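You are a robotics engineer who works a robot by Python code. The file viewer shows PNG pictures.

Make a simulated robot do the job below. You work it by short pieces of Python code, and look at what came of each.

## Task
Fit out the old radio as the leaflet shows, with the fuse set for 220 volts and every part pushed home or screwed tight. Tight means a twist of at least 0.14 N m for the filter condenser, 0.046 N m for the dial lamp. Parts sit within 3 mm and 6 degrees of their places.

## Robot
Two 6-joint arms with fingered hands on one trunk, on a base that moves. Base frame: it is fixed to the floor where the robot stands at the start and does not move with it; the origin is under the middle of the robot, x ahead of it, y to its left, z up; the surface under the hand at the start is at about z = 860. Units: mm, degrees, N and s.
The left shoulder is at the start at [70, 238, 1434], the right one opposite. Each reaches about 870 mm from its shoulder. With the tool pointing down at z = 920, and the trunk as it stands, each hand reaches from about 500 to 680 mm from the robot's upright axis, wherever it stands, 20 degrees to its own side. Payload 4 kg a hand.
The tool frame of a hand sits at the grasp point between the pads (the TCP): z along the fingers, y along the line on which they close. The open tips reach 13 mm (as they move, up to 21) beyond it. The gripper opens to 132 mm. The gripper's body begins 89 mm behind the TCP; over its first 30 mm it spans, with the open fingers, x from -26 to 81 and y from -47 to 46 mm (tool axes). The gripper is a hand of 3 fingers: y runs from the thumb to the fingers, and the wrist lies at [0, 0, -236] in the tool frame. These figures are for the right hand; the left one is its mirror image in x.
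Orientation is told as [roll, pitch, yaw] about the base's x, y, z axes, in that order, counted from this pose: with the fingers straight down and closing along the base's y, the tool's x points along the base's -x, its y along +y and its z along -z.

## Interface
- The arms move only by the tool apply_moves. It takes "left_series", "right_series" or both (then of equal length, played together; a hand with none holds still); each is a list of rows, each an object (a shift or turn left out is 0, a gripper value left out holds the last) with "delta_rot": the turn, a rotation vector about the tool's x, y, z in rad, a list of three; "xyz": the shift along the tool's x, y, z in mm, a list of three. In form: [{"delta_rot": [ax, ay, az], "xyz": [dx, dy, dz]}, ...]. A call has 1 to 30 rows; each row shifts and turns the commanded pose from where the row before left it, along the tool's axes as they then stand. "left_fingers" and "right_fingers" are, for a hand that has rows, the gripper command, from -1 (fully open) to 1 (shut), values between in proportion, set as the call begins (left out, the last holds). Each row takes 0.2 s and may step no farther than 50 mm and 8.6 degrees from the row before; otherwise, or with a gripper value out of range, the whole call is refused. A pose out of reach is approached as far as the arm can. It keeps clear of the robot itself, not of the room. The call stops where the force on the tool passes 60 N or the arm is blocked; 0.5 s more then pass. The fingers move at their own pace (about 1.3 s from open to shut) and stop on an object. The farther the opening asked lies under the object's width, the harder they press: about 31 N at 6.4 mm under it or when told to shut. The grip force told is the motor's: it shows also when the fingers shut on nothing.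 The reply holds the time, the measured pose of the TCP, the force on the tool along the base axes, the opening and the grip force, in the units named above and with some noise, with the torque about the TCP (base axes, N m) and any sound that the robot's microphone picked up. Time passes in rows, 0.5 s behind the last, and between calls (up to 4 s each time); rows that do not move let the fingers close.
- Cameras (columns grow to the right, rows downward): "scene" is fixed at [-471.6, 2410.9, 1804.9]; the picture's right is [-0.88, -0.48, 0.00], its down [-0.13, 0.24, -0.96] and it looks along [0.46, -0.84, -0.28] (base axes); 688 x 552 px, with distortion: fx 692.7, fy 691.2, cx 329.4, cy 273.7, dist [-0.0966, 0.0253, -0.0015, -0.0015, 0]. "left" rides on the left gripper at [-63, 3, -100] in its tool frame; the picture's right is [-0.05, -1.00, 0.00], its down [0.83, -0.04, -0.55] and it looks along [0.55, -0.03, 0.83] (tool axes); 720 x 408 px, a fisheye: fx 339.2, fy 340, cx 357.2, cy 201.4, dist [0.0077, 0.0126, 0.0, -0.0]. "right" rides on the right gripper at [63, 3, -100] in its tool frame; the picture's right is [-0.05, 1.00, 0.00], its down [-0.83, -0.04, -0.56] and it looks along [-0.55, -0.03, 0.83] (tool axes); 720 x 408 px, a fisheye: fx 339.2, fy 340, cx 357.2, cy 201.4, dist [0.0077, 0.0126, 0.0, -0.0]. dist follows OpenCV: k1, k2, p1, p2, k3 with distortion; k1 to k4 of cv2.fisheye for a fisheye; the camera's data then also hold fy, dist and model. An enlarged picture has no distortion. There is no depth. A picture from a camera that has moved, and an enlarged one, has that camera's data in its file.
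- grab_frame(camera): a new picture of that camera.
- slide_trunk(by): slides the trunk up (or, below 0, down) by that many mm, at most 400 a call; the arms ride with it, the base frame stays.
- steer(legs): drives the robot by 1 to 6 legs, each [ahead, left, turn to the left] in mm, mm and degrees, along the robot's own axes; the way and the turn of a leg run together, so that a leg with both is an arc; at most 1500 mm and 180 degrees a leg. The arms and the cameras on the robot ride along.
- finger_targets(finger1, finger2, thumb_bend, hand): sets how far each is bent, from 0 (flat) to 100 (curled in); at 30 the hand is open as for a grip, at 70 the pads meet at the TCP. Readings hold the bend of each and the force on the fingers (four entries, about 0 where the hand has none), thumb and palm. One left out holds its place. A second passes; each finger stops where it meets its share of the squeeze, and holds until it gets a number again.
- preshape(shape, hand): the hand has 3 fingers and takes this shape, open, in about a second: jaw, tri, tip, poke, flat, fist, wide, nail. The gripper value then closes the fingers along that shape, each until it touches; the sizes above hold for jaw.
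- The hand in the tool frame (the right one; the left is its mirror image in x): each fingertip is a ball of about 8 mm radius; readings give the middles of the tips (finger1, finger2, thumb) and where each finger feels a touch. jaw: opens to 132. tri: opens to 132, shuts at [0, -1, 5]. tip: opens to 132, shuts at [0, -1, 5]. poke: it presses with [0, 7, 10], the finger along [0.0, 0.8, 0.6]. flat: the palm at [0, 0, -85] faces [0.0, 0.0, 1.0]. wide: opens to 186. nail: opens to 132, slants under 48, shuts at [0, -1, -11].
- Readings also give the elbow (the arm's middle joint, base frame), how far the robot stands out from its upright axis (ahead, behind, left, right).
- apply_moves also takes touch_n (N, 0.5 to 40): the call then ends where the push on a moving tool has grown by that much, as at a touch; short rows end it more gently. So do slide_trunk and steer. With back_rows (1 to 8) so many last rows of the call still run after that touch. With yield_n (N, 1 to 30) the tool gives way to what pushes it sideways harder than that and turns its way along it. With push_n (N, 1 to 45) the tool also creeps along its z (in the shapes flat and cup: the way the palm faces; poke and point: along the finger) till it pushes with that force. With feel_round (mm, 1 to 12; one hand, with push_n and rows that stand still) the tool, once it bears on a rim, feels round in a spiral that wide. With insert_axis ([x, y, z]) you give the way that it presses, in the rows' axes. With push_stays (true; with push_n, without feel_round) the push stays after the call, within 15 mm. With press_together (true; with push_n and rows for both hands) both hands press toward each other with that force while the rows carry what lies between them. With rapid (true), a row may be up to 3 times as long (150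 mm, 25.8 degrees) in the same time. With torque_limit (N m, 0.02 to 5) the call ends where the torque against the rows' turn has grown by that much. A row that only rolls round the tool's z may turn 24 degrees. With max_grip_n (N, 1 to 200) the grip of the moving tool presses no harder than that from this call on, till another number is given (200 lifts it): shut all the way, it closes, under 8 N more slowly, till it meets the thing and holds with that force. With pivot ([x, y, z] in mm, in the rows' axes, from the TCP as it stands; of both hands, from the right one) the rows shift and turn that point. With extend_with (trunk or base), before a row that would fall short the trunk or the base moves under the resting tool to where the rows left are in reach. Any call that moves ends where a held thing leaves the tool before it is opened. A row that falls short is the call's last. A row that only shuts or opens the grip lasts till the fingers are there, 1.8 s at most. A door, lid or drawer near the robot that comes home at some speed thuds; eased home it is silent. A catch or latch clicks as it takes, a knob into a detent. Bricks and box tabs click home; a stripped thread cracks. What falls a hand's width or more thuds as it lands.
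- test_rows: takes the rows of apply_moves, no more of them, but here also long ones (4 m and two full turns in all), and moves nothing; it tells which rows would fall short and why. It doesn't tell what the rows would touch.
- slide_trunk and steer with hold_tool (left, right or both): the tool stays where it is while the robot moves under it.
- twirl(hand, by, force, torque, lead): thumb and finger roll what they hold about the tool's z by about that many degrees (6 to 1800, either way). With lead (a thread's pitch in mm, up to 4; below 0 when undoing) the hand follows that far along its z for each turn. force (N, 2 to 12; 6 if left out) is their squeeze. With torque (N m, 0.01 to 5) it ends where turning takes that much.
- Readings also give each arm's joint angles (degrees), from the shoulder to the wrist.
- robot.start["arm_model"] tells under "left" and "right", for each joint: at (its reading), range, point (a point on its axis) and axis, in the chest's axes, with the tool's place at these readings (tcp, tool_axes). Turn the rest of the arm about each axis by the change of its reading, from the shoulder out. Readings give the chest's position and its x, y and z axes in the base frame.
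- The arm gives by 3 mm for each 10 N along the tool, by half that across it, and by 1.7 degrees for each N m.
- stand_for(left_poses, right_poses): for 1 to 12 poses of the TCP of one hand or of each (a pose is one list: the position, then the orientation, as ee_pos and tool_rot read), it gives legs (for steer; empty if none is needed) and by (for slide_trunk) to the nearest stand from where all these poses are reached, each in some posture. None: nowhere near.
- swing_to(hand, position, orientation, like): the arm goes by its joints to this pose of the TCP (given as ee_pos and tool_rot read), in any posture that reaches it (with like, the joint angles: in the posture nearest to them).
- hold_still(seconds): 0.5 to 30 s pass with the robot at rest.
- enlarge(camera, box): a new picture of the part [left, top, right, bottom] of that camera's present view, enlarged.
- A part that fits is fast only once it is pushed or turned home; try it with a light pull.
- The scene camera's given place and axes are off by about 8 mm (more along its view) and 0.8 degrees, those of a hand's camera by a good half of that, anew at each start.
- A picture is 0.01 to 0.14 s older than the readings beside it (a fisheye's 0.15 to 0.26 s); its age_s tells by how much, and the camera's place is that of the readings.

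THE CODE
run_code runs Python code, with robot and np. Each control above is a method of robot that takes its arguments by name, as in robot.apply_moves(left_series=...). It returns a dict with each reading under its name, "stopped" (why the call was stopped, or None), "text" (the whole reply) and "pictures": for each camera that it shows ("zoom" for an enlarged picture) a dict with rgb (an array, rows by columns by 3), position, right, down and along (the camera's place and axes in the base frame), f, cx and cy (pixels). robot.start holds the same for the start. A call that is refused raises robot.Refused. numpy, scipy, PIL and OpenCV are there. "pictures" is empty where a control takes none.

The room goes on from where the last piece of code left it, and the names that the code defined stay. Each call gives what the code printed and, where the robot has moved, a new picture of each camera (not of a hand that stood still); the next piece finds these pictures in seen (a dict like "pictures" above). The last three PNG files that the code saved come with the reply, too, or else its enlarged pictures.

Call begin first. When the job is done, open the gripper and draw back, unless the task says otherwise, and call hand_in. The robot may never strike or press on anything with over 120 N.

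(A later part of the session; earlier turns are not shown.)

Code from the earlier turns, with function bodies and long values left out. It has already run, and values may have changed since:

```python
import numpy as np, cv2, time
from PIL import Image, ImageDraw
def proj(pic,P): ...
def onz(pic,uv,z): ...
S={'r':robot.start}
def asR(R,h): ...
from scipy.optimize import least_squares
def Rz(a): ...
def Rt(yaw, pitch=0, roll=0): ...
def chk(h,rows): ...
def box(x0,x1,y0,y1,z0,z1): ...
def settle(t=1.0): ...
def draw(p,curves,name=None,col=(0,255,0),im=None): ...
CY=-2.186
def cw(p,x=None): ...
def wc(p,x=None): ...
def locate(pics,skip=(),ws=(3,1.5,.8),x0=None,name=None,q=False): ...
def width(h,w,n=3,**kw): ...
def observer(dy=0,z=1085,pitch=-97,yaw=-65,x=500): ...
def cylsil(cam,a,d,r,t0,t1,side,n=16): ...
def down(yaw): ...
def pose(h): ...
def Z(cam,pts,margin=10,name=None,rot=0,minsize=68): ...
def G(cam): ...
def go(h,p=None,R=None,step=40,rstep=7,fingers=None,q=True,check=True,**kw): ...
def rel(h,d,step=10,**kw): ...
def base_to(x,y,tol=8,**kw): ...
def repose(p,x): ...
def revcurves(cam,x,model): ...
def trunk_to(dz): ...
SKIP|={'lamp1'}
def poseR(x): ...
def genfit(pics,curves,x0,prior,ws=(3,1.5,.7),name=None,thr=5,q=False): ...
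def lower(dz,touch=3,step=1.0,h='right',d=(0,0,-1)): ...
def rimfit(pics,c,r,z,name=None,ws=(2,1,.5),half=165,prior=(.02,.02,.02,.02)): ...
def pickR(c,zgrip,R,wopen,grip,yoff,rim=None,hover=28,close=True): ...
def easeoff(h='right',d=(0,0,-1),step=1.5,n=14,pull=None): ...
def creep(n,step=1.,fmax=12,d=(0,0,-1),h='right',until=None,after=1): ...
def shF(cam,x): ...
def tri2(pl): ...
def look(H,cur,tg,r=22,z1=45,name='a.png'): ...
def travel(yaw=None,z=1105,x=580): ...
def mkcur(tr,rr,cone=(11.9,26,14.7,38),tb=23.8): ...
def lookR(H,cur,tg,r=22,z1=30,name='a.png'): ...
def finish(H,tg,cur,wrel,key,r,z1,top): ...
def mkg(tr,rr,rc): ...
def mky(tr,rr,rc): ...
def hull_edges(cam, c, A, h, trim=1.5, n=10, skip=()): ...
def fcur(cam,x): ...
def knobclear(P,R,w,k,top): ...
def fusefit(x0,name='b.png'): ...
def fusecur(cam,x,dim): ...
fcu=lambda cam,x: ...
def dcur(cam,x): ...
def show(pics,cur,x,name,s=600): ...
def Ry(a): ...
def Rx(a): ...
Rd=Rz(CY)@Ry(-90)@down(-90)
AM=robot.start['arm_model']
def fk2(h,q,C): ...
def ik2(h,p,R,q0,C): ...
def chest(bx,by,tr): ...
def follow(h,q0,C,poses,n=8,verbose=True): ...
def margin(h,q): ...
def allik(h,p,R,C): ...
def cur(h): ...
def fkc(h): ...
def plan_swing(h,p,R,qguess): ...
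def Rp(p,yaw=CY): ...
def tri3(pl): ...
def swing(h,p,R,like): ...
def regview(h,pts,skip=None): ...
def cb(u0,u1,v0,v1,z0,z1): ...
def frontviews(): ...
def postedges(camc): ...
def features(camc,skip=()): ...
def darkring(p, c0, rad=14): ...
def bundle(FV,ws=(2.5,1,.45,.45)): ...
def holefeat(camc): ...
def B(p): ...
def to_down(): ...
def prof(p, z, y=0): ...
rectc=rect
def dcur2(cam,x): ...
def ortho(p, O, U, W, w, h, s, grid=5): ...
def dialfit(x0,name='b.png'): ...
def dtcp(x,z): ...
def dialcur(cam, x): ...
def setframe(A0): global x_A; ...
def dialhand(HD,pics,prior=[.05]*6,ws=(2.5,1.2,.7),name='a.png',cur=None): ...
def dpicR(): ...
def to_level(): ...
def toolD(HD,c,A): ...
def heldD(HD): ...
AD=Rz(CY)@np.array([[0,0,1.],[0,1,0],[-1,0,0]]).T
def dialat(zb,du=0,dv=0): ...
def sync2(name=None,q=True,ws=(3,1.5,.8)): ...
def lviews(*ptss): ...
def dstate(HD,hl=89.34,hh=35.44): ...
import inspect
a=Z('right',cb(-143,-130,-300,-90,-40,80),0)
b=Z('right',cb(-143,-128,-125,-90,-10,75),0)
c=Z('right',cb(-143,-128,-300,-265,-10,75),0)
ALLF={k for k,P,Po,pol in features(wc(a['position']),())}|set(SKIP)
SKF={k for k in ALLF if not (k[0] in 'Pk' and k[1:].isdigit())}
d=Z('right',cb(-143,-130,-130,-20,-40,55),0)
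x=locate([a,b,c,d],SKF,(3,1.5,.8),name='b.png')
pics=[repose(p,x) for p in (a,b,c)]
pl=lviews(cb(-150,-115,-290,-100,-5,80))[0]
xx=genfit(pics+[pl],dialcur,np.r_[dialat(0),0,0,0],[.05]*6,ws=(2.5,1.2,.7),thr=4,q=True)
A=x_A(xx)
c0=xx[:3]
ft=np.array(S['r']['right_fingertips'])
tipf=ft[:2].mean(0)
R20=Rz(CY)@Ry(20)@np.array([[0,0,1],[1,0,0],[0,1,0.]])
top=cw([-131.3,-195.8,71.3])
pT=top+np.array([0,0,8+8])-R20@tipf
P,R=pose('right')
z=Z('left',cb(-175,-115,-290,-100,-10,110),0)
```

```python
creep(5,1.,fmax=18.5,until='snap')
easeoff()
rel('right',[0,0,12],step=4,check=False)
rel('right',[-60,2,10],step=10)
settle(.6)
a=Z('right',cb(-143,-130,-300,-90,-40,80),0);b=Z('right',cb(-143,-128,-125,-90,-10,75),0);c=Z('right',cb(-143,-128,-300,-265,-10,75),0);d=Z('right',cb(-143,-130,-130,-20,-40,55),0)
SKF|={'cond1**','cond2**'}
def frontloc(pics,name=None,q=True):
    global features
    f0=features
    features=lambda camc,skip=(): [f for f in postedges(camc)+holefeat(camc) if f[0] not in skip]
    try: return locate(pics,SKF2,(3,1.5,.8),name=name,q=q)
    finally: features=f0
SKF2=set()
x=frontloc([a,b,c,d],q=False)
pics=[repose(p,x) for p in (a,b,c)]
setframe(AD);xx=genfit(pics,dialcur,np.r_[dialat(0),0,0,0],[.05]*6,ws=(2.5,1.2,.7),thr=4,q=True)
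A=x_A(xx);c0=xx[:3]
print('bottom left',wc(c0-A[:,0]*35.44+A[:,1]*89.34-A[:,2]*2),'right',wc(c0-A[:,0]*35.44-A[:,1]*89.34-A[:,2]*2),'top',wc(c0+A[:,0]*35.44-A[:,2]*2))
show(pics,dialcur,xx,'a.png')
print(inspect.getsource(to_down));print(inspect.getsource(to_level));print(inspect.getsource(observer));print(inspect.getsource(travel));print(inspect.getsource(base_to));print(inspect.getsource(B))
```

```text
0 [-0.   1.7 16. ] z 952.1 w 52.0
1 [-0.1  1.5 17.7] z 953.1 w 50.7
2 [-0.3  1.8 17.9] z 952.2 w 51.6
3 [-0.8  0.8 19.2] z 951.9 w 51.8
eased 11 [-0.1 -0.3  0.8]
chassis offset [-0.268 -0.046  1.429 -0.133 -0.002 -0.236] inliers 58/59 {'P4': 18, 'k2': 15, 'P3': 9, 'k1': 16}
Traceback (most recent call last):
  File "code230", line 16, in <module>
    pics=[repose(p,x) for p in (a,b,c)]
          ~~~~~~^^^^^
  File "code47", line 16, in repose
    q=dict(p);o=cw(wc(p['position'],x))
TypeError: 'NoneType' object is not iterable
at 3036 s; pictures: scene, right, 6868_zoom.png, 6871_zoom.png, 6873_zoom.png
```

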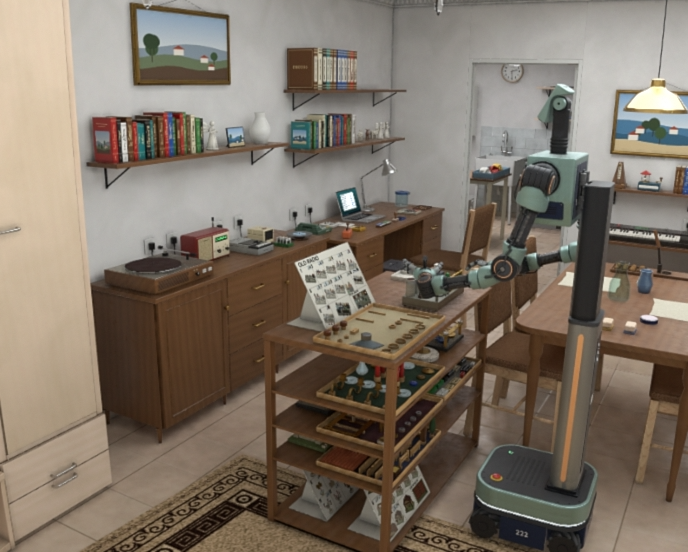

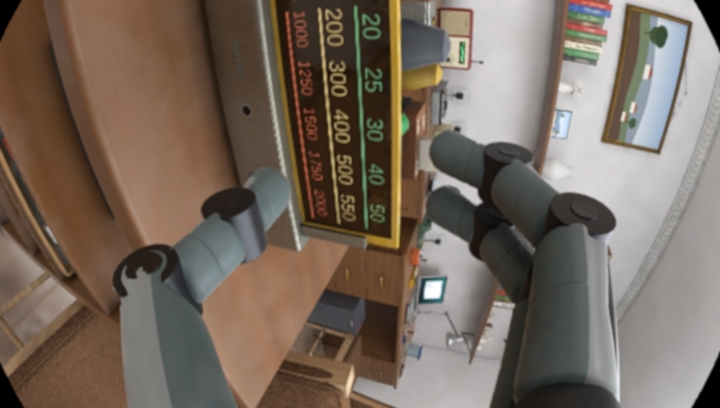

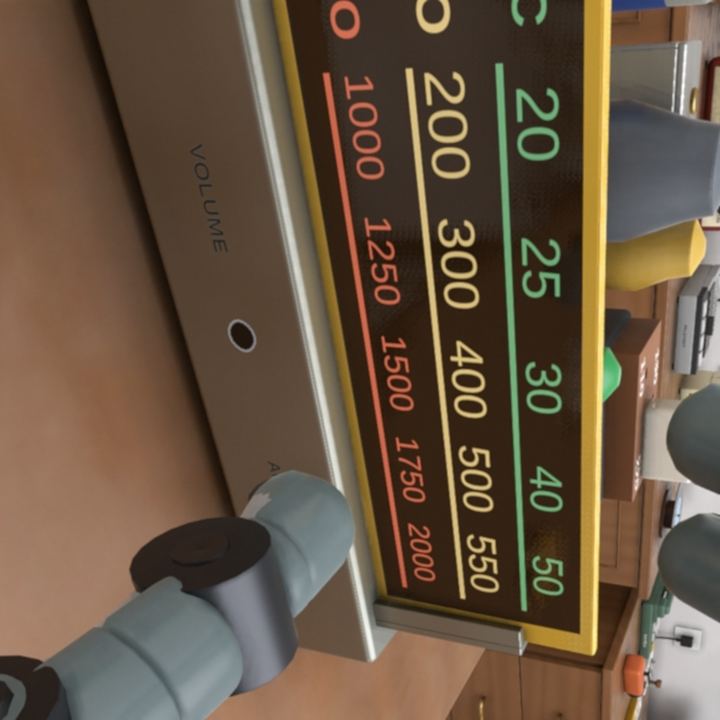

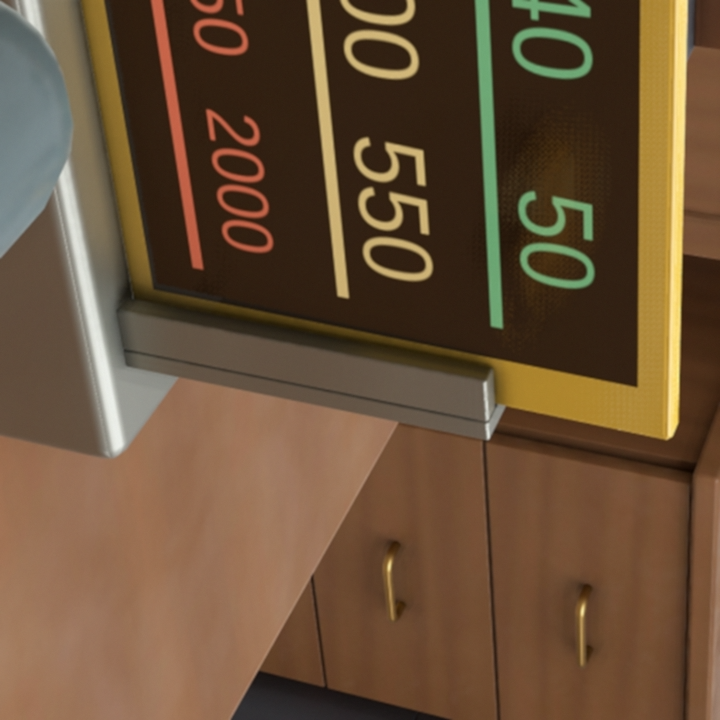

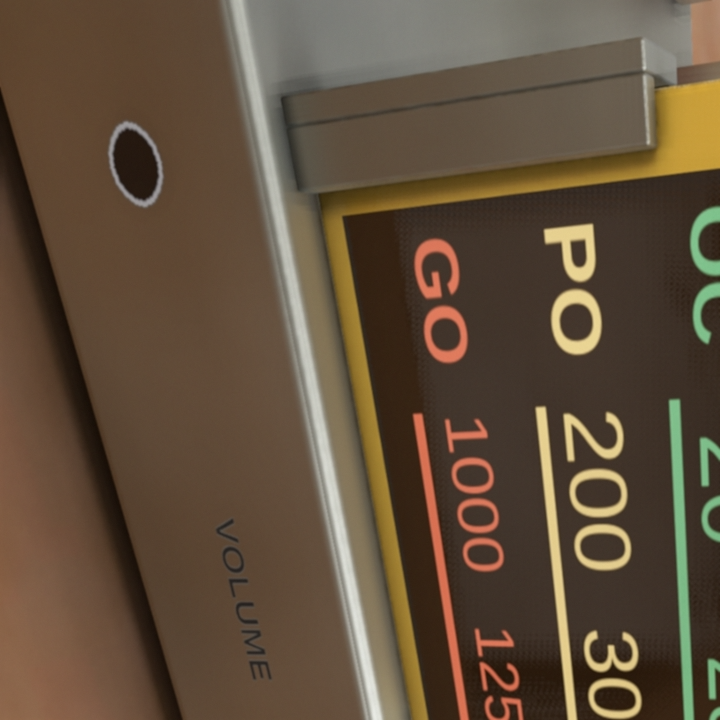

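```python
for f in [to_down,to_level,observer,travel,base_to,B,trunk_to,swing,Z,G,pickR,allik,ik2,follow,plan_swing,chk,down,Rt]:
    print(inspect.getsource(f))
import os;print(sorted(os.listdir('.'))[:10],len(os.listdir('.')));print([f for f in os.listdir('.') if 'zoom' not in f and not f[0].isdigit()])
```

```text
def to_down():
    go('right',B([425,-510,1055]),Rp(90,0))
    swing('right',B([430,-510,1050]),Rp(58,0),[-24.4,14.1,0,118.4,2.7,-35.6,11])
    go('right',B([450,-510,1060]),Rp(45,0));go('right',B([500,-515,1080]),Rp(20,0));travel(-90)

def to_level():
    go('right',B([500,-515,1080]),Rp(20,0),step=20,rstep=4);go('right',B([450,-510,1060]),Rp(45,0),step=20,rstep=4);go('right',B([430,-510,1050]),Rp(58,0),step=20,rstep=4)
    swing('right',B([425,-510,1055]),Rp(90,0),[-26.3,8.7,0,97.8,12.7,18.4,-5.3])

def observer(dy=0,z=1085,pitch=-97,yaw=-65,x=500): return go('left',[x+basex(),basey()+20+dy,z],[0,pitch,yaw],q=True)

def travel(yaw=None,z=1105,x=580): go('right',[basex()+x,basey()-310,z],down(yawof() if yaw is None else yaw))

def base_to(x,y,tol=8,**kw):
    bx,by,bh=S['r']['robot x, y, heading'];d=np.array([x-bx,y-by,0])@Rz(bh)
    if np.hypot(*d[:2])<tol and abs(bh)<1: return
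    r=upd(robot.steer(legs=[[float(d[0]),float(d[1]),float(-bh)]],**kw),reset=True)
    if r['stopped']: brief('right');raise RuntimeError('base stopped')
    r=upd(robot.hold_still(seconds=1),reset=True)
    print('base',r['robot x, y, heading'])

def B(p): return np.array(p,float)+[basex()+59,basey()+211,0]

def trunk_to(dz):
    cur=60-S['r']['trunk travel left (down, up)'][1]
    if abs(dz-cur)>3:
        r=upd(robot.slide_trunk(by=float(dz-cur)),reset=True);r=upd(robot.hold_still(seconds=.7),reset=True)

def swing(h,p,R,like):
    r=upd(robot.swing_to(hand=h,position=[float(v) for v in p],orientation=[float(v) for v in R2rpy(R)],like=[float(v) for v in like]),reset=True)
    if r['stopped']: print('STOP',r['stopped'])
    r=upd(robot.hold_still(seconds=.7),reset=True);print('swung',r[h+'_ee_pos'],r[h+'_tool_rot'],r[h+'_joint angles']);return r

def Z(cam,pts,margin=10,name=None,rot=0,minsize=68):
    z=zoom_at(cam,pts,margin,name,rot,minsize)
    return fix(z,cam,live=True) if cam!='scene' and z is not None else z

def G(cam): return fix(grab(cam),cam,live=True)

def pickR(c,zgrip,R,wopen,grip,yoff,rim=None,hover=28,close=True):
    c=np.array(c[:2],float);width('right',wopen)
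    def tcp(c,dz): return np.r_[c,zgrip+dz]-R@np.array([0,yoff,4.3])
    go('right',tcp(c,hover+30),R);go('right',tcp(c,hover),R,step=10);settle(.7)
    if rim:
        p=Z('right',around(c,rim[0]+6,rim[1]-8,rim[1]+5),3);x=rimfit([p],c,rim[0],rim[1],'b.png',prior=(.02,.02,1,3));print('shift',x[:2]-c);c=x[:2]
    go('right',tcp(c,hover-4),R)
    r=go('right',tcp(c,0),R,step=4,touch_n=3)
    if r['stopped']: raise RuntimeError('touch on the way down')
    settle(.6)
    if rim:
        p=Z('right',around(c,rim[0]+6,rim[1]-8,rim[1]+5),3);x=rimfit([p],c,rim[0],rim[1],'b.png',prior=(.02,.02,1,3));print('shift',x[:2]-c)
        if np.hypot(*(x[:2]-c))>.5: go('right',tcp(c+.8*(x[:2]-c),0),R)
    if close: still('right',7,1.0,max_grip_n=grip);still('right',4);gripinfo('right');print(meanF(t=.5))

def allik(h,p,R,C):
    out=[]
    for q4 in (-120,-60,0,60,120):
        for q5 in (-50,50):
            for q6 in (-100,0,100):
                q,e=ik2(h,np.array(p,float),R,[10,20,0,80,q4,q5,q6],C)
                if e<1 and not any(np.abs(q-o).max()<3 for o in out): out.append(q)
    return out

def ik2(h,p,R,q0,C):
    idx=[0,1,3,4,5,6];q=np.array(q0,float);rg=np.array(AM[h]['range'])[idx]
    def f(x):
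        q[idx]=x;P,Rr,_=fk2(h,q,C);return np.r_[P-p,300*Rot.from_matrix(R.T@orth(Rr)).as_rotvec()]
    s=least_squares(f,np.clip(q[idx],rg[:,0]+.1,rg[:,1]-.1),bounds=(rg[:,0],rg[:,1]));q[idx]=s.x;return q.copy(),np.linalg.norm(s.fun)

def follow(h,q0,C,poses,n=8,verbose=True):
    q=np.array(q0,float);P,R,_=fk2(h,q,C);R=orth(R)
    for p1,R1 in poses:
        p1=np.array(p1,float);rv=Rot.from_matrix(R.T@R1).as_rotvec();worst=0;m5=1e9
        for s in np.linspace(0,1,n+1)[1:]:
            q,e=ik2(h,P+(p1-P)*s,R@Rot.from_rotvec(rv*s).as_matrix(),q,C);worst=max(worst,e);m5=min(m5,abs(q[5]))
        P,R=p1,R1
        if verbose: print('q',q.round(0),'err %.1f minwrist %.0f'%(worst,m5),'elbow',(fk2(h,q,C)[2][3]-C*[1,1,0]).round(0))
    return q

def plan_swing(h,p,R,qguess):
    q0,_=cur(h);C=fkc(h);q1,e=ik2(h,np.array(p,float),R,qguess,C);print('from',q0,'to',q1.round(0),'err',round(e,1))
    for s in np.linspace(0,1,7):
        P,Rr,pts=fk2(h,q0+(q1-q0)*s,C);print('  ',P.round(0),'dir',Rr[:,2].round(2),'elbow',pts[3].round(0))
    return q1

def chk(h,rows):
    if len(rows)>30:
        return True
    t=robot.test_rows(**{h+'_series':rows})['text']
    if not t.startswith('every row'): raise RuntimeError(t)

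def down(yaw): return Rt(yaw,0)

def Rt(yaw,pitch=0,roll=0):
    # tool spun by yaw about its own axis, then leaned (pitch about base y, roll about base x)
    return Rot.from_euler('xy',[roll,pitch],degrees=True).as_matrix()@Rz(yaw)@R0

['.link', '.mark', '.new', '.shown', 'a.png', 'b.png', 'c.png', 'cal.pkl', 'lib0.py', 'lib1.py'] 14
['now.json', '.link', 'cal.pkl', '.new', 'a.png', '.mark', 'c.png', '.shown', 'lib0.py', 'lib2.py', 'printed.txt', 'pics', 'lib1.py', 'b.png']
at 3036 s; pictures: none, as the robot has not moved
```

```python
rel('right',[0,0,40],step=10)
go('right',B([415,-510,1055]),Rp(90,0),step=15,rstep=4)
print(S['r']['right_joint angles'],S['r']['left_joint angles'],S['r']['left_ee_pos'],S['r']['left_tool_rot'])
base_to(-58,-60)
print(pose('left'))
Image.fromarray(G('left')['rgb']).save('a.png')
```

```text
Traceback (most recent call last):
  File "code232", line 2, in <module>
    go('right',B([415,-510,1055]),Rp(90,0),step=15,rstep=4)
    ~~^^^^^^^^^^^^^^^^^^^^^^^^^^^^^^^^^^^^^^^^^^^^^^^^^^^^^
  File "code45", line 48, in go
    if check: chk(h,rows if len(rows)<=30 else mkrows(p0,Ra,p,Rb,n=30))
              ~~~^^^^^^^^^^^^^^^^^^^^^^^^^^^^^^^^^^^^^^^^^^^^^^^^^^^^^^
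  File "code20", line 8, in chk
    if not t.startswith('every row'): raise RuntimeError(t)
                                      ^^^^^^^^^^^^^^^^^^^^^
RuntimeError: right hand would fall short: row 2, 3, 4, 5 (row 2: the arm can't take that pose from this posture; short by 7.0 mm and 3.0 degrees; another posture of the arm reaches the last pose; with extend_with the robot looks for a place from which the rows are in reach)
right fingertips at the last pose, as now bent (base frame): [[420.0, -501.0, 1086.0], [420.0, -525.0, 1086.0], [419.0, -512.0, 1019.0]]
at 3038 s; pictures: scene, right
```

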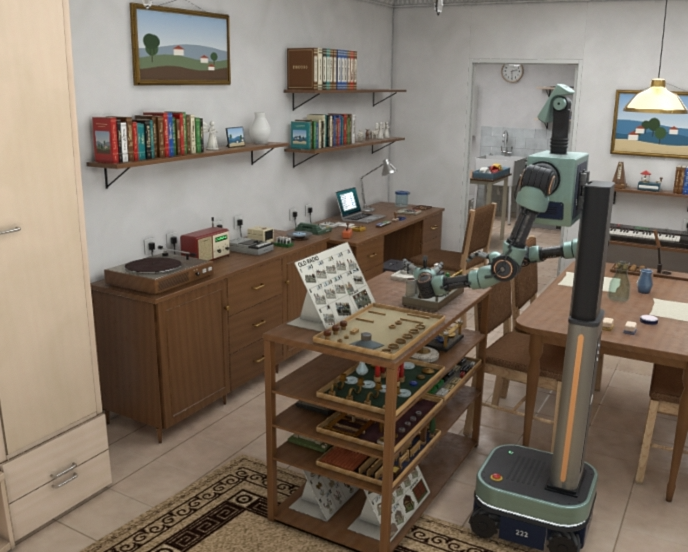

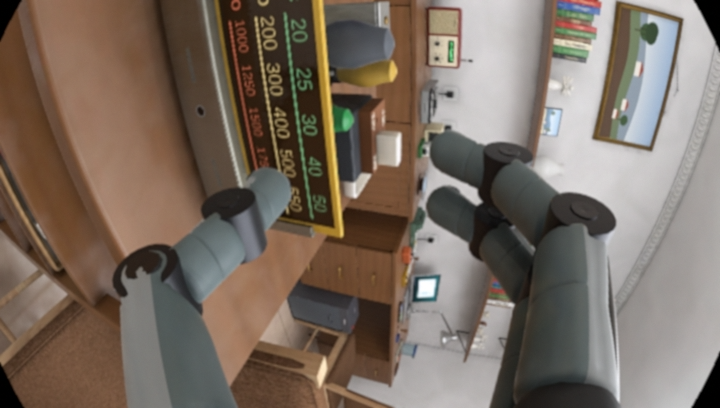

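```python
q0,_=cur('right');C=fkc('right');print(q0,C,pose('right'));print(AM['right']['range'])
follow('right',q0,C,[(pose('right')[0]+(B([415,-510,1055])-pose('right')[0])*s,Rp(70+20*s,0)) for s in (.2,.4,.6,.8,1)],n=4)
print(allik('right',B([415,-510,1055]),Rp(90,0),C))
```

```text
[ -35.4    7.     0.   111.4  144.5    7.5 -138.1] [ -58.779 -242.639 1478.338] (array([ 369.956, -504.296, 1020.533]), array([[ 0.043,  0.344,  0.938],
       [ 0.999, -0.011, -0.042],
       [-0.004,  0.939, -0.344]]))
[[-66.0, 170.0], [-23.0, 147.0], [0.0, 0.0], [2.0, 144.0], [-164.0, 164.0], [-115.0, 115.0], [-172.0, 172.0]]
q [ -34.   10.    0.  109.  120.    3. -110.] err 0.0 minwrist 3 elbow [ -86. -275. 1202.]
q [-33.  10.   0. 107.  43.   5. -33.] err 0.0 minwrist 3 elbow [ -79. -274. 1198.]
q [-31.   9.   0. 104.  23.   9. -13.] err 0.0 minwrist 6 elbow [ -71. -273. 1194.]
q [-29.   9.   0. 101.  16.  14.  -6.] err 0.0 minwrist 10 elbow [ -61. -272. 1189.]
q [-27.   9.   0.  98.  13.  19.  -3.] err 0.0 minwrist 15 elbow [ -50. -271. 1185.]
[array([-26.981,   8.921,   0.   ,  98.097,  12.513,  18.865,  -3.045])]
at 3038 s; pictures: none, as the robot has not moved
```

```python
q1=plan_swing('right',B([400,-510,1055]),Rp(90,0),[-26.3,8.7,0,97.8,12.7,18.4,-5.3])
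```

```text
from [ -35.4    7.     0.   111.4  144.5    7.5 -138.1] to [-29.   9.   0.  99.  13.  20.  -4.] err 0.0
   [ 369. -505. 1019.] dir [ 0.94 -0.05 -0.33] elbow [-152. -502. 1203.]
   [ 372. -523. 1014.] dir [ 0.94 -0.11 -0.32] elbow [-147. -504. 1201.]
   [ 376. -539. 1017.] dir [ 0.95 -0.17 -0.28] elbow [-142. -506. 1199.]
   [ 383. -548. 1027.] dir [ 0.96 -0.19 -0.21] elbow [-137. -508. 1196.]
   [ 390. -547. 1039.] dir [ 0.98 -0.17 -0.12] elbow [-132. -510. 1194.]
   [ 397. -535. 1050.] dir [ 0.99 -0.11 -0.05] elbow [-127. -512. 1192.]
   [ 401. -513. 1055.] dir [ 1. -0.  0.] elbow [-121. -514. 1190.]
at 3038 s; pictures: none, as the robot has not moved
```

```python
swing('right',B([400,-510,1055]),Rp(90,0),q1)
base_to(-58,-60)
print(pose('left'),S['r']['left_joint angles'])
Image.fromarray(G('left')['rgb']).save('a.png')
```

```text
swung [401.9, -513.9, 1055.4] [89.9, 0.1, -90.0] [-29.3, 9.3, 0.0, 99.3, 12.5, 20.1, -4.5]
base [-57.2, -59.1, -0.3]
(array([ 488.2,  -36.3, 1088.2]), array([[ 0.053,  0.904,  0.424],
       [-0.108,  0.427, -0.898],
       [-0.993,  0.002,  0.12 ]])) [9.5, 1.4, 0.0, 63.9, 106.8, -68.8, -21.0]
at 3046 s; pictures: scene, right, left, a.png
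```

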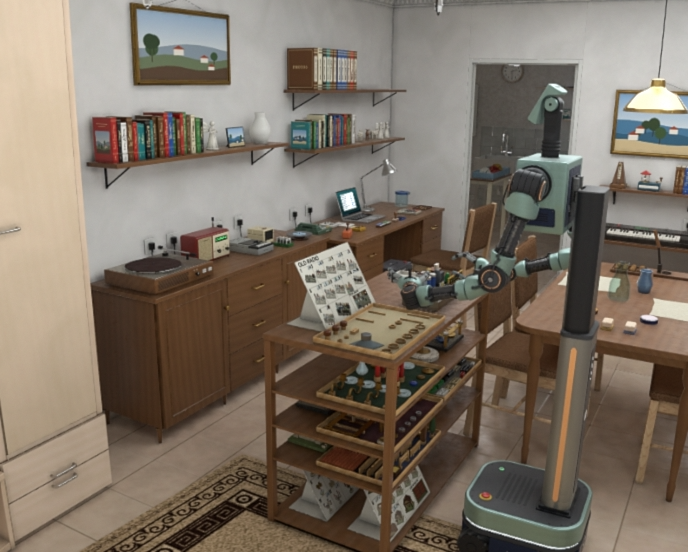

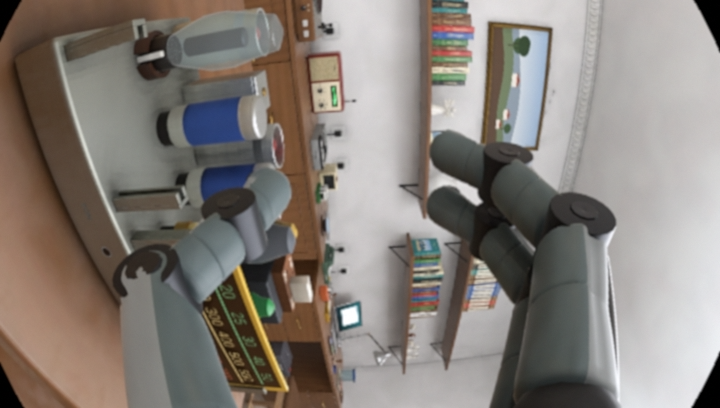

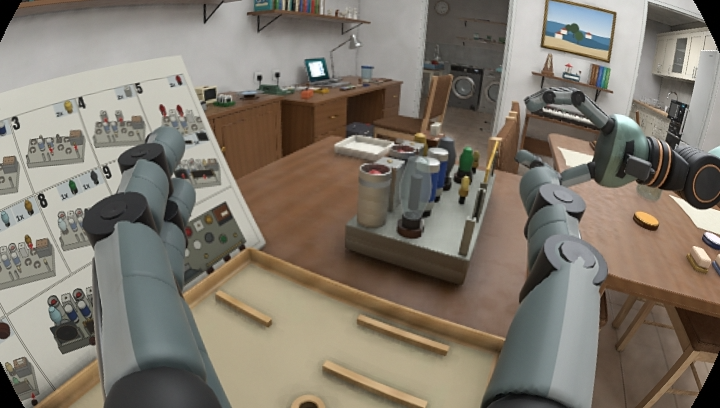

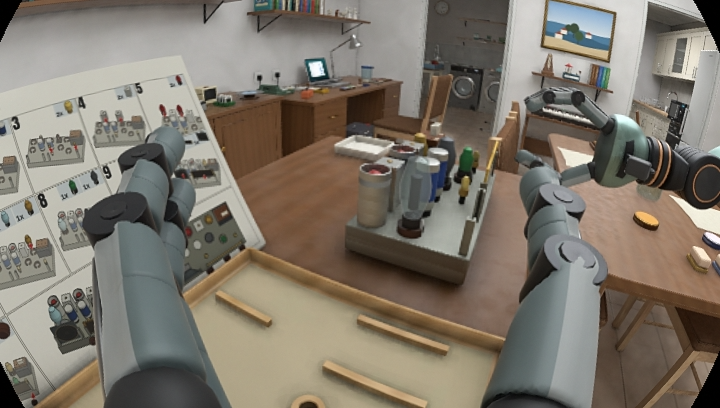

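```python
q0,_=cur('left');C=fkc('left')
from scipy.spatial.transform import Rotation as Rot
RL=asR([0,-80,-20],'left')
follow('left',q0,C,[([560,40,1088],RL)])
go('left',[560,40,1088],RL);settle(.6)
print(S['r']['left_joint angles'])
Image.fromarray(G('left')['rgb']).save('a.png')
```

```text
q [ -3.  -7.   0.  91.  57. -22.  23.] err 0.0 minwrist 22 elbow [  82.  213. 1164.]
[-2.6, -7.2, 0.0, 90.6, 60.7, -21.4, 21.0]
at 3049 s; pictures: scene, left, a.png
```

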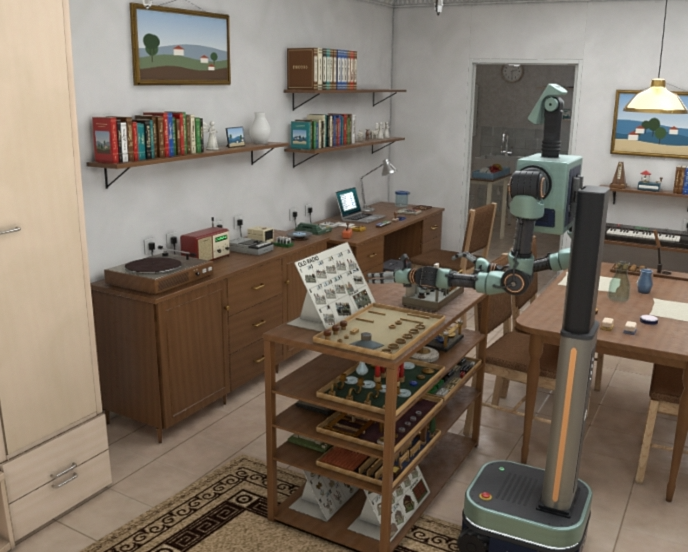

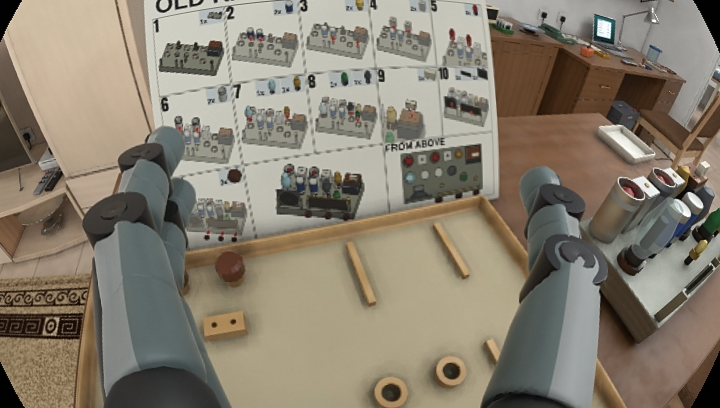

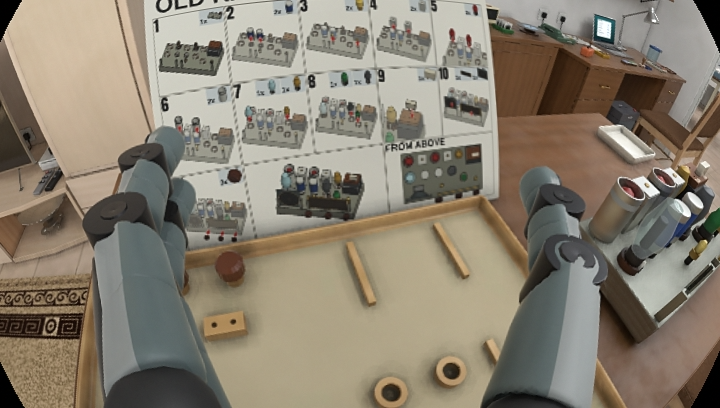

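```python
def ez(cam,b): return robot.enlarge(camera=cam,box=b)['pictures']['zoom']['rgb']
def fitw(im,w=880): return cv2.resize(im,(w,int(im.shape[0]*w/im.shape[1])),interpolation=cv2.INTER_CUBIC)
ims=[fitw(ez('left',b)) for b in ([430,62,500,132],[180,165,260,245],[268,145,372,235],[392,130,492,216])]
def pad(im,h): return np.pad(im,((0,h-im.shape[0]),(0,0),(0,0)))
h=max(i.shape[0] for i in ims)
Image.fromarray(np.hstack([pad(i,h) for i in ims[:2]])).save('a.png');Image.fromarray(np.hstack([pad(i,h) for i in ims[2:]])).save('b.png')
```

```text
at 3049 s; pictures: a.png, b.png
```

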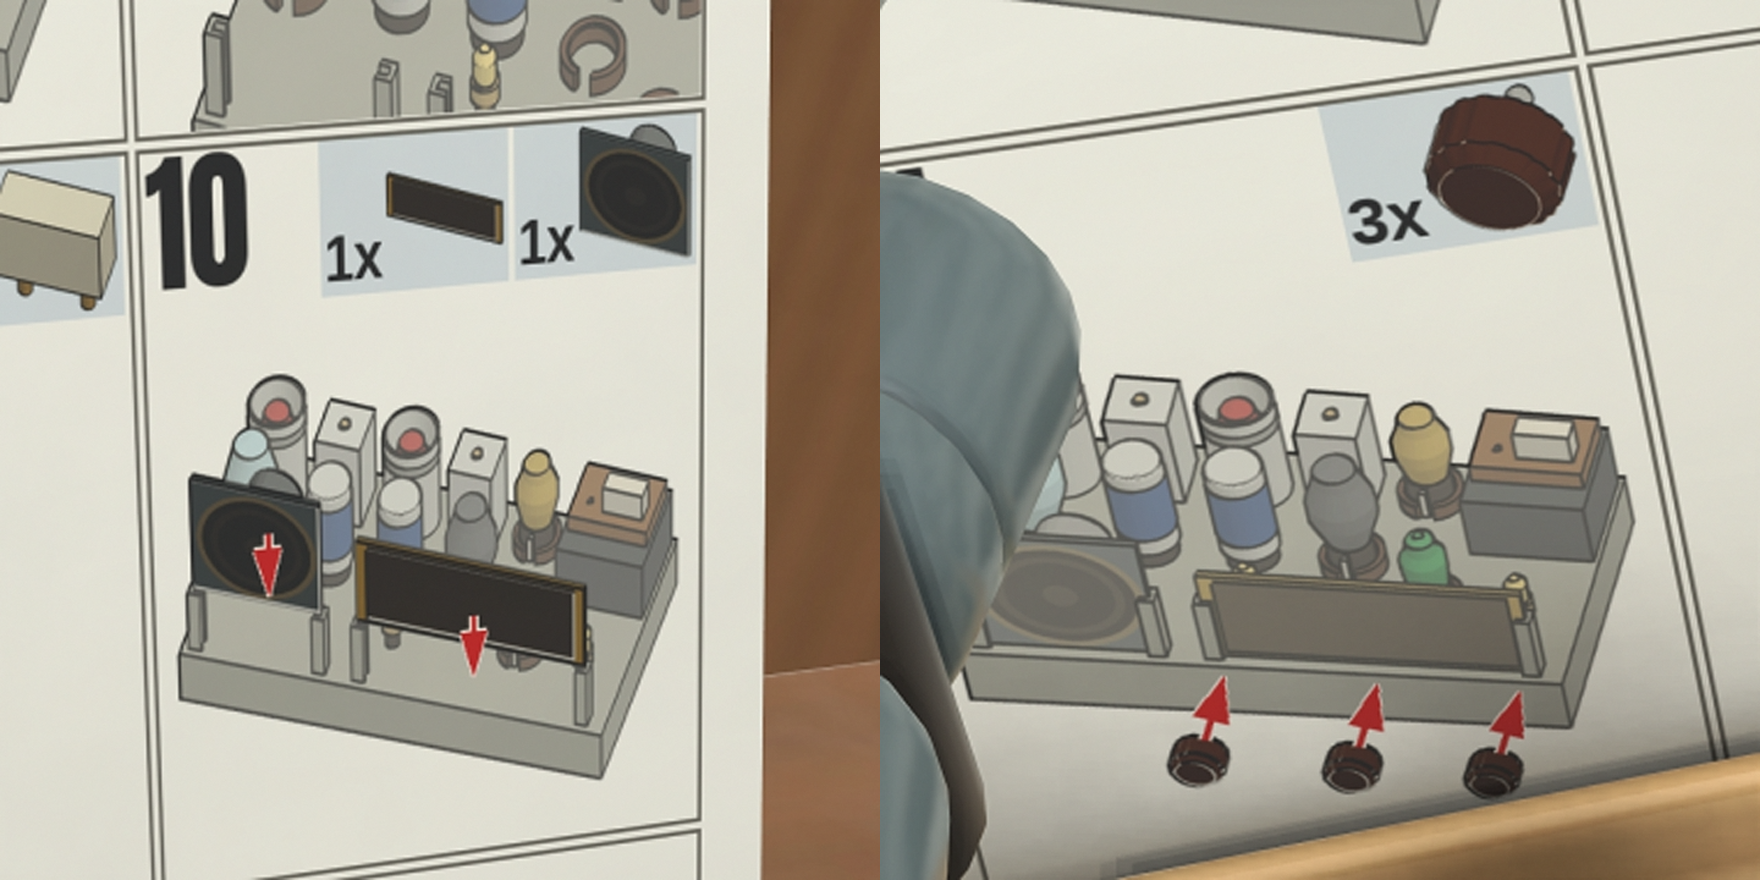

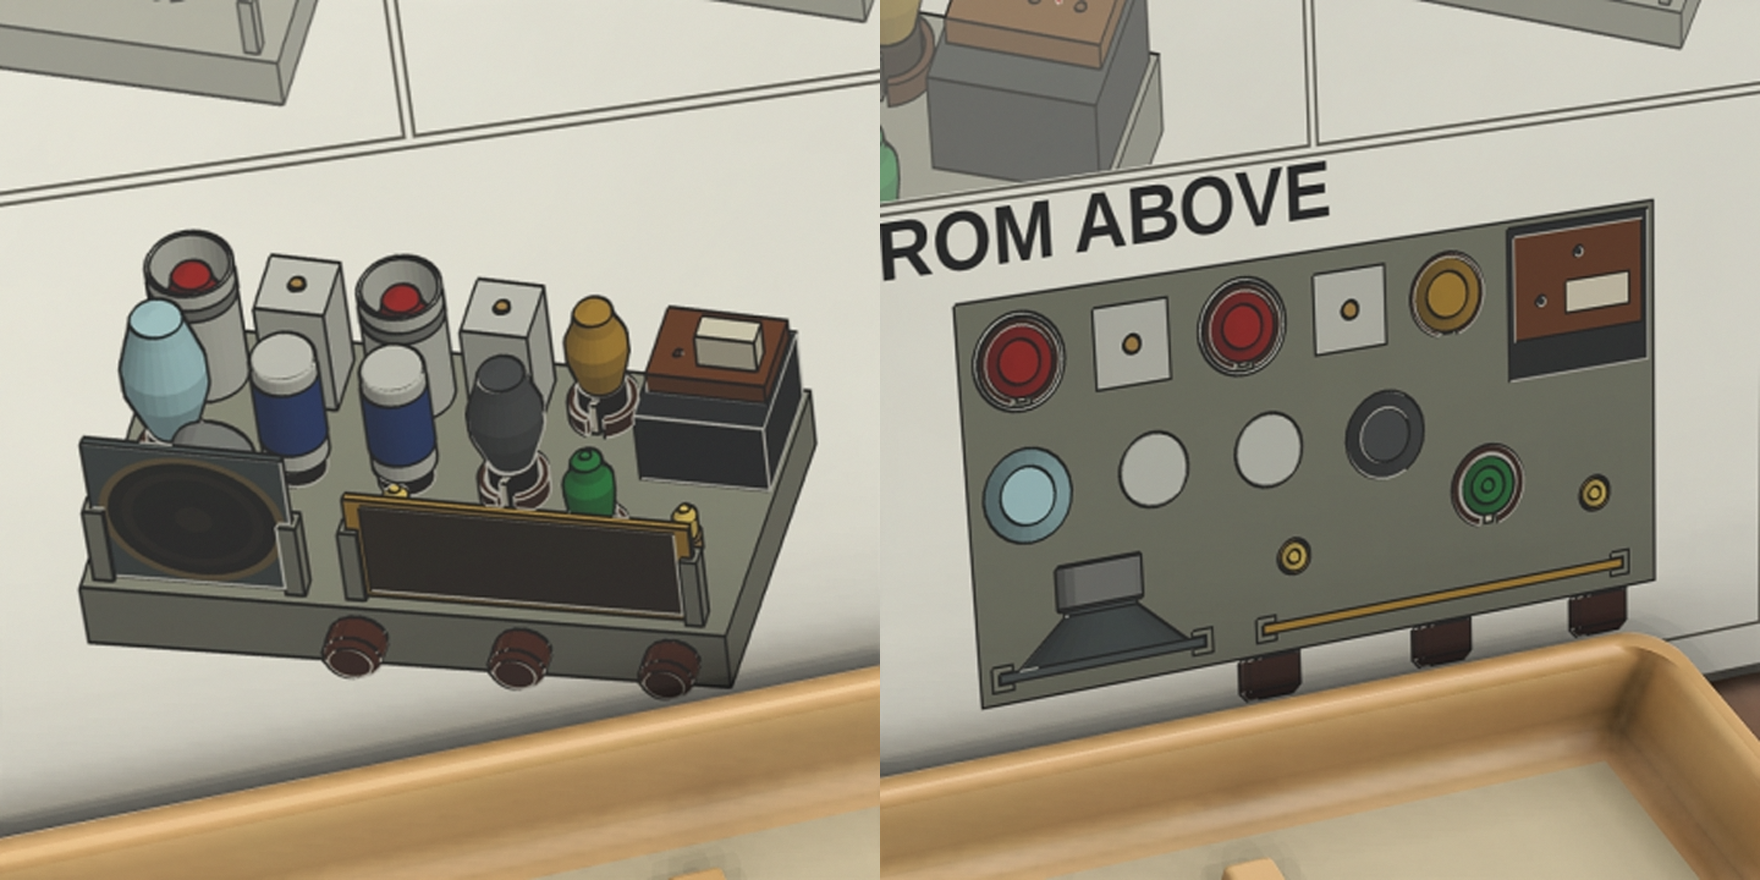

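```python
q0,_=cur('left');C=fkc('left')
follow('left',q0,C,[([540,150,1090],asR([0,-45,0],'left')),([510,215,1040],down(0)),([530,235,900],down(-15))])
go('left',[540,150,1090],[0,-45,0]);go('left',[510,215,1040],down(0));settle(.6)
print(S['r']['left_joint angles'])
pa=G('left');Image.fromarray(pa['rgb']).save('a.png')
```

```text
q [  5.  -4.   0. 107.  -4. -67.  89.] err 0.0 minwrist 24 elbow [ 124.  234. 1168.]
q [  30.    6.    0.   74.    5. -105.   88.] err 0.0 minwrist 74 elbow [ 253.  291. 1224.]
q [ 40.   7.   0.  31.   4. -72.  69.] err 0.0 minwrist 72 elbow [ 296.  293. 1261.]
[29.8, 7.2, 0.0, 74.0, 7.0, -103.8, 88.5]
at 3054 s; pictures: scene, left, a.png
```

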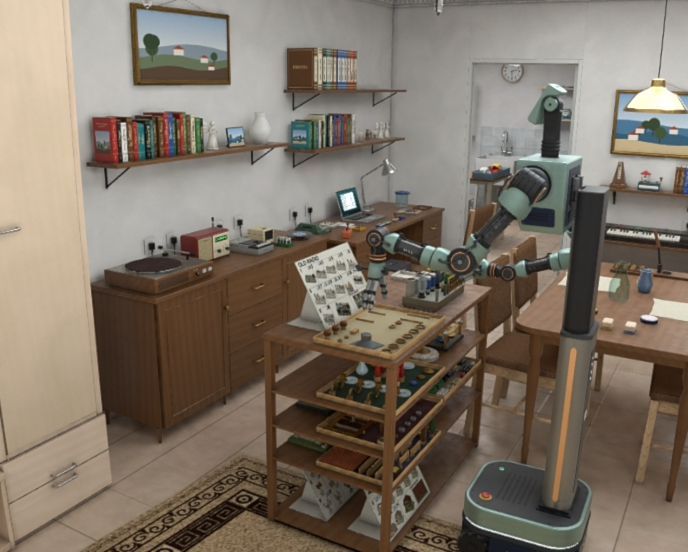

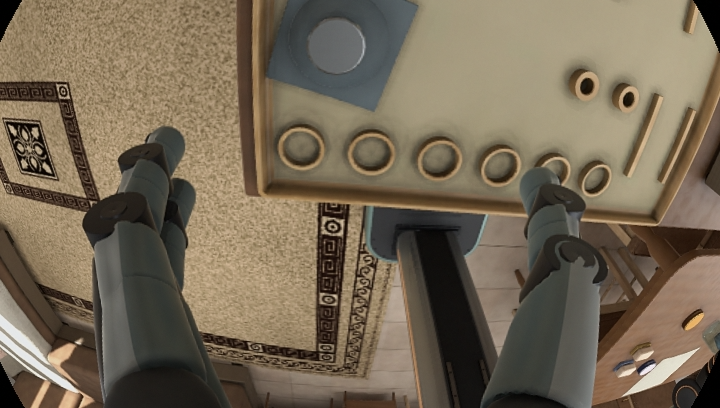

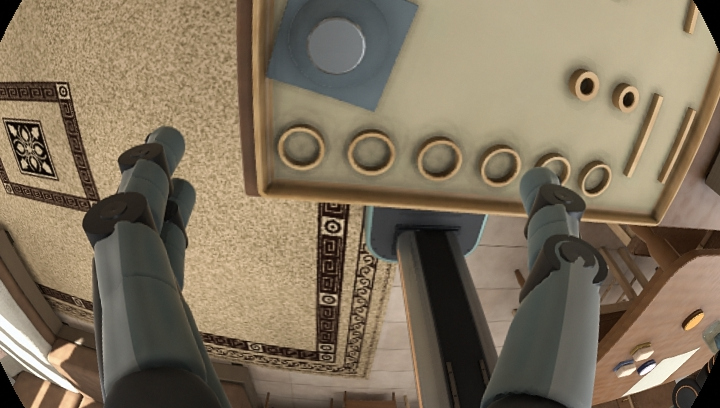

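```python
SP=[]
for p,R in [([545,235,1000],down(-15)),([545,175,990],down(-15)),([500,235,990],Rt(-15,-32))]:
    go('left',p,R);settle(.7)
    SP.append(Z('left',box(465,595,165,300,862,910),2));print(SP[-1]['position'])
Image.fromarray(np.hstack([cv2.resize(p['rgb'],(600,600)) for p in SP])).save('a.png')
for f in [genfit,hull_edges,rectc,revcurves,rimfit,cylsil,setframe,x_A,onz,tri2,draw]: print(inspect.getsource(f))
```

```text
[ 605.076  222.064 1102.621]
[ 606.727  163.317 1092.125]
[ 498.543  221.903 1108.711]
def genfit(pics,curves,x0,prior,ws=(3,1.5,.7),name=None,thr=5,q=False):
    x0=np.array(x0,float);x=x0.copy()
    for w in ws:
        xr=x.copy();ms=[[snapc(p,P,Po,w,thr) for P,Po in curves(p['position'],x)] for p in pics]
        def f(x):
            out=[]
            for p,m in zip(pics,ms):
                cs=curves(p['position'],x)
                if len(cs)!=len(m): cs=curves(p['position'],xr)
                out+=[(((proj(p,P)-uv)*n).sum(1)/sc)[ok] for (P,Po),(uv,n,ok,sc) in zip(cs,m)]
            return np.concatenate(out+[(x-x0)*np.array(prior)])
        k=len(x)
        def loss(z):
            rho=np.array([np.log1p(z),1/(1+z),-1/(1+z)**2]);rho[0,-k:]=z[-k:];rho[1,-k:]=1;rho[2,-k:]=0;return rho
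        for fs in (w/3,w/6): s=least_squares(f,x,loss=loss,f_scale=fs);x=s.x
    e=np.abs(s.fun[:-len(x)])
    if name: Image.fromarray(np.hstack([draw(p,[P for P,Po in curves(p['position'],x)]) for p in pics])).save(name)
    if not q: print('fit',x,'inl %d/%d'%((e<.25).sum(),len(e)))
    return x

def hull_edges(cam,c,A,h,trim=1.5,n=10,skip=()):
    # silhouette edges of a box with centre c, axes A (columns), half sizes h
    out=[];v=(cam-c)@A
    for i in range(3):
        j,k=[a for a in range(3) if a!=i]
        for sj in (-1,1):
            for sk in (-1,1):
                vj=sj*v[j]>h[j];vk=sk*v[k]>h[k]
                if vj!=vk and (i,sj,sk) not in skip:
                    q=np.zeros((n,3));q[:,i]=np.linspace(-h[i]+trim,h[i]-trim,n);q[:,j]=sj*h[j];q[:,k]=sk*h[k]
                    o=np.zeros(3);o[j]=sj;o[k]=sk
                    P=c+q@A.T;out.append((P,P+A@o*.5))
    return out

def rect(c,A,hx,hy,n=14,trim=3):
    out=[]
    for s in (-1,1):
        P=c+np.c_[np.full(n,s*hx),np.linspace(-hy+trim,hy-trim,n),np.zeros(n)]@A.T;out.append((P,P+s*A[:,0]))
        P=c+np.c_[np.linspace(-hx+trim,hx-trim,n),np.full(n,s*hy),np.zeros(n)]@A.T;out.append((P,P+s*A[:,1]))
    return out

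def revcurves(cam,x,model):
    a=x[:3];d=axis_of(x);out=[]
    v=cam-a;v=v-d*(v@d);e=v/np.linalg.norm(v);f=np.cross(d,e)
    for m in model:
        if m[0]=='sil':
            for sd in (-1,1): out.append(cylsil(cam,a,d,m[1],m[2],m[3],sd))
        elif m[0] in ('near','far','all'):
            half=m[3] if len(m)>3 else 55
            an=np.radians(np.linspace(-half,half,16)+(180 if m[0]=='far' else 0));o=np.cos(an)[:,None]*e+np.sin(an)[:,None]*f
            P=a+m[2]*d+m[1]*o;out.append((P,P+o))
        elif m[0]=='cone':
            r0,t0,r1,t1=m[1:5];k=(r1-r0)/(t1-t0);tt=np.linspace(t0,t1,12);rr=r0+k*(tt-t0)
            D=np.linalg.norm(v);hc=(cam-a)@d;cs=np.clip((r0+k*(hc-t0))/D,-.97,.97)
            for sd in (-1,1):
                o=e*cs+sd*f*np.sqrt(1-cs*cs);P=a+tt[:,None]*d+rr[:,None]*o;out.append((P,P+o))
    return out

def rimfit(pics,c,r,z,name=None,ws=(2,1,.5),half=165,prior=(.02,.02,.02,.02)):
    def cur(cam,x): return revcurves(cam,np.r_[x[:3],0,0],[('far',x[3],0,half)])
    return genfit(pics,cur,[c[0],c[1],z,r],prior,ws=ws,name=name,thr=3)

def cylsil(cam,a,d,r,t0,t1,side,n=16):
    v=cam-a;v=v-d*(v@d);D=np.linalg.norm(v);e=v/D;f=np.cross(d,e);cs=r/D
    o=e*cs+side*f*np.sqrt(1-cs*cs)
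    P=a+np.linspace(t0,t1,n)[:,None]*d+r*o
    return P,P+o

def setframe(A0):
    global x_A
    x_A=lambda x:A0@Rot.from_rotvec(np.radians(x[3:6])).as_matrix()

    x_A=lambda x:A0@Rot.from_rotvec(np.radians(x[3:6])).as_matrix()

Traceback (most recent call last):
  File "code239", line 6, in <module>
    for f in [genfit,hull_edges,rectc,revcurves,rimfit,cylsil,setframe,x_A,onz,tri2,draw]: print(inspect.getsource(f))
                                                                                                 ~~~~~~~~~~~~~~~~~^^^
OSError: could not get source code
at 3061 s; pictures: scene, left, a.png
```

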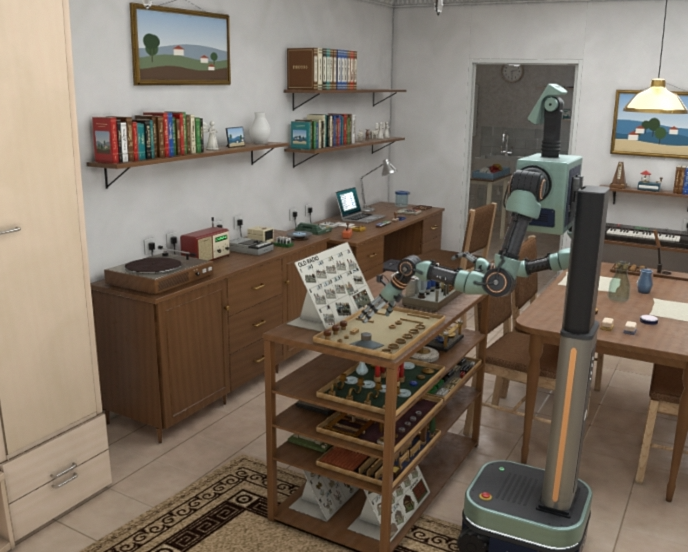

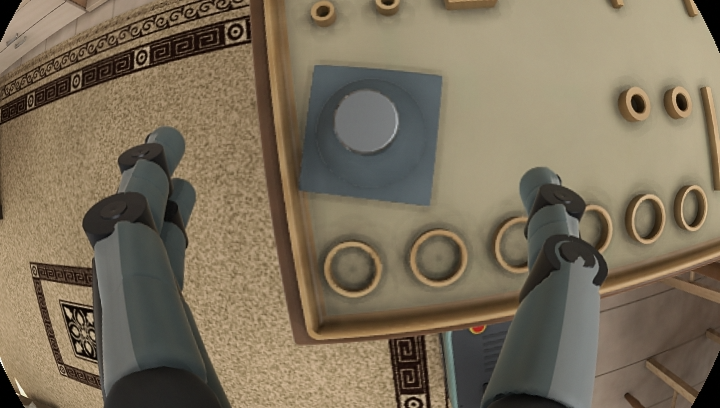

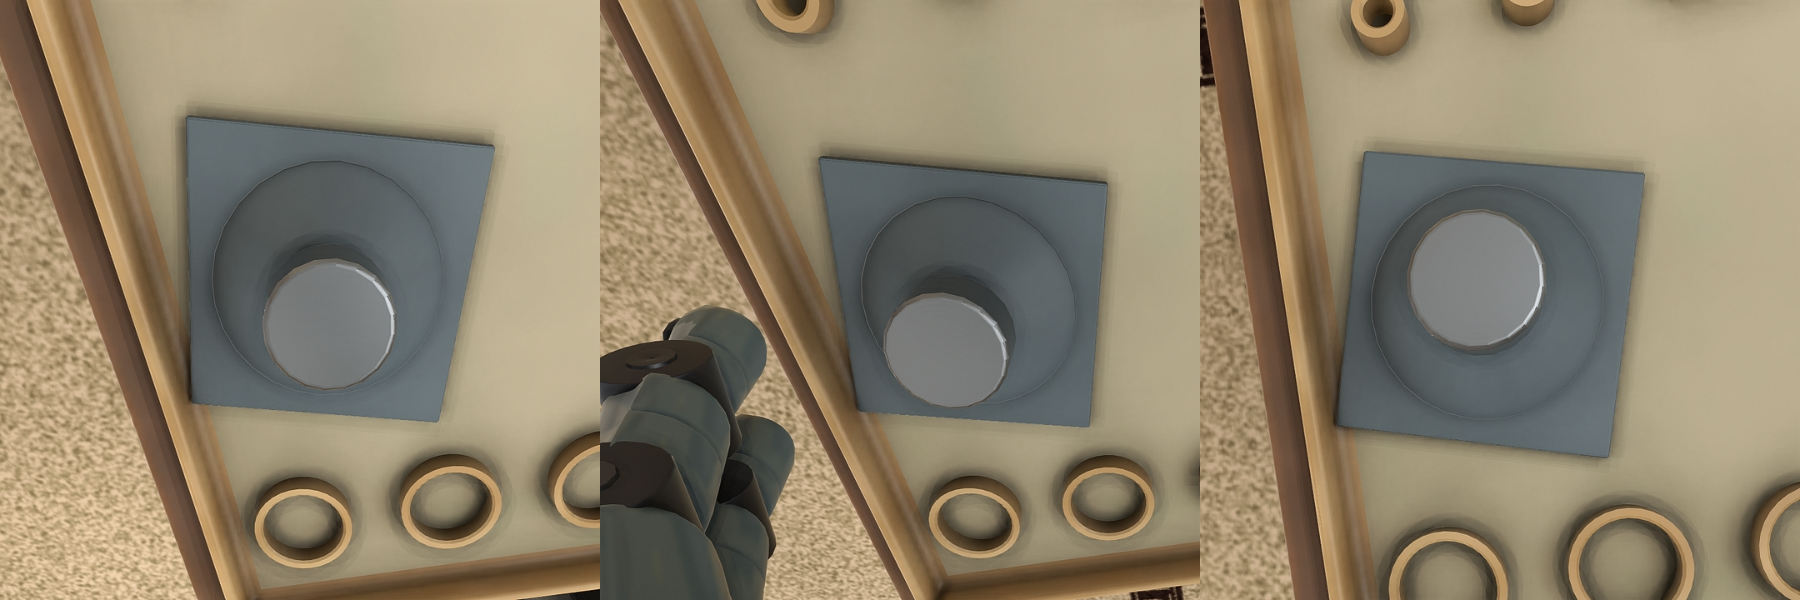

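```python
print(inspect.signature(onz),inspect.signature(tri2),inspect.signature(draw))
cs0=np.array([(187,117),(494,147),(438,421),(191,402)])*1.2;cs1=np.array([(220,157),(508,184),(489,426),(258,410)])*1.2;cs2=np.array([(165,152),(444,174),(409,457),(136,425)])*1.2
def tri(ps,uvs):
    return least_squares(lambda X:np.concatenate([proj(p,X[None])[0]-uv for p,uv in zip(ps,uvs)]),[530,235,870.]).x
Cn=np.array([tri(SP,[cs0[i],cs1[i],cs2[i]]) for i in range(4)]);print(Cn)
print([np.linalg.norm(Cn[i]-Cn[(i+1)%4]).round(1) for i in range(4)])
M=tri(SP,np.array([(329,324),(346,349),(277,278)])*1.2);print(M,Cn.mean(0))
def spk_back(cam,x):
    A=Rz(x[3]);c=np.r_[x[:3]]
    return hull_edges(cam,c-[0,0,2],A,[x[4],x[5],2],trim=4,n=14)+revcurves(cam,np.r_[c[:2]+x[9:11],c[2],0,0],[('far',x[6],0,120),('far',x[7],x[8],100)])
x0=np.r_[Cn.mean(0),-15,47,47,39,19,M[2]-Cn[:,2].mean(),0,0]
e=Cn[0]-Cn[3];x0[3]=np.degrees(np.arctan2(e[1],e[0]));print(x0)
xs=genfit(SP,spk_back,x0,[.02]*11,ws=(3,1.5,.8),thr=3);show(SP,spk_back,xs,'a.png')
```

```text
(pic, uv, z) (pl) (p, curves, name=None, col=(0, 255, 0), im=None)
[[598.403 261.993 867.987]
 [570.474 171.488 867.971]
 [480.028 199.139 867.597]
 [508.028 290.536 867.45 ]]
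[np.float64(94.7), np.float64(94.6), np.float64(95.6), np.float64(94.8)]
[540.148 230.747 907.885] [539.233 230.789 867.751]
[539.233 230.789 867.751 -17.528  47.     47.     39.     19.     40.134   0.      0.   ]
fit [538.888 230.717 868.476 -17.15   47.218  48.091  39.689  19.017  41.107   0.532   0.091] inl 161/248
at 3061 s; pictures: a.png
```

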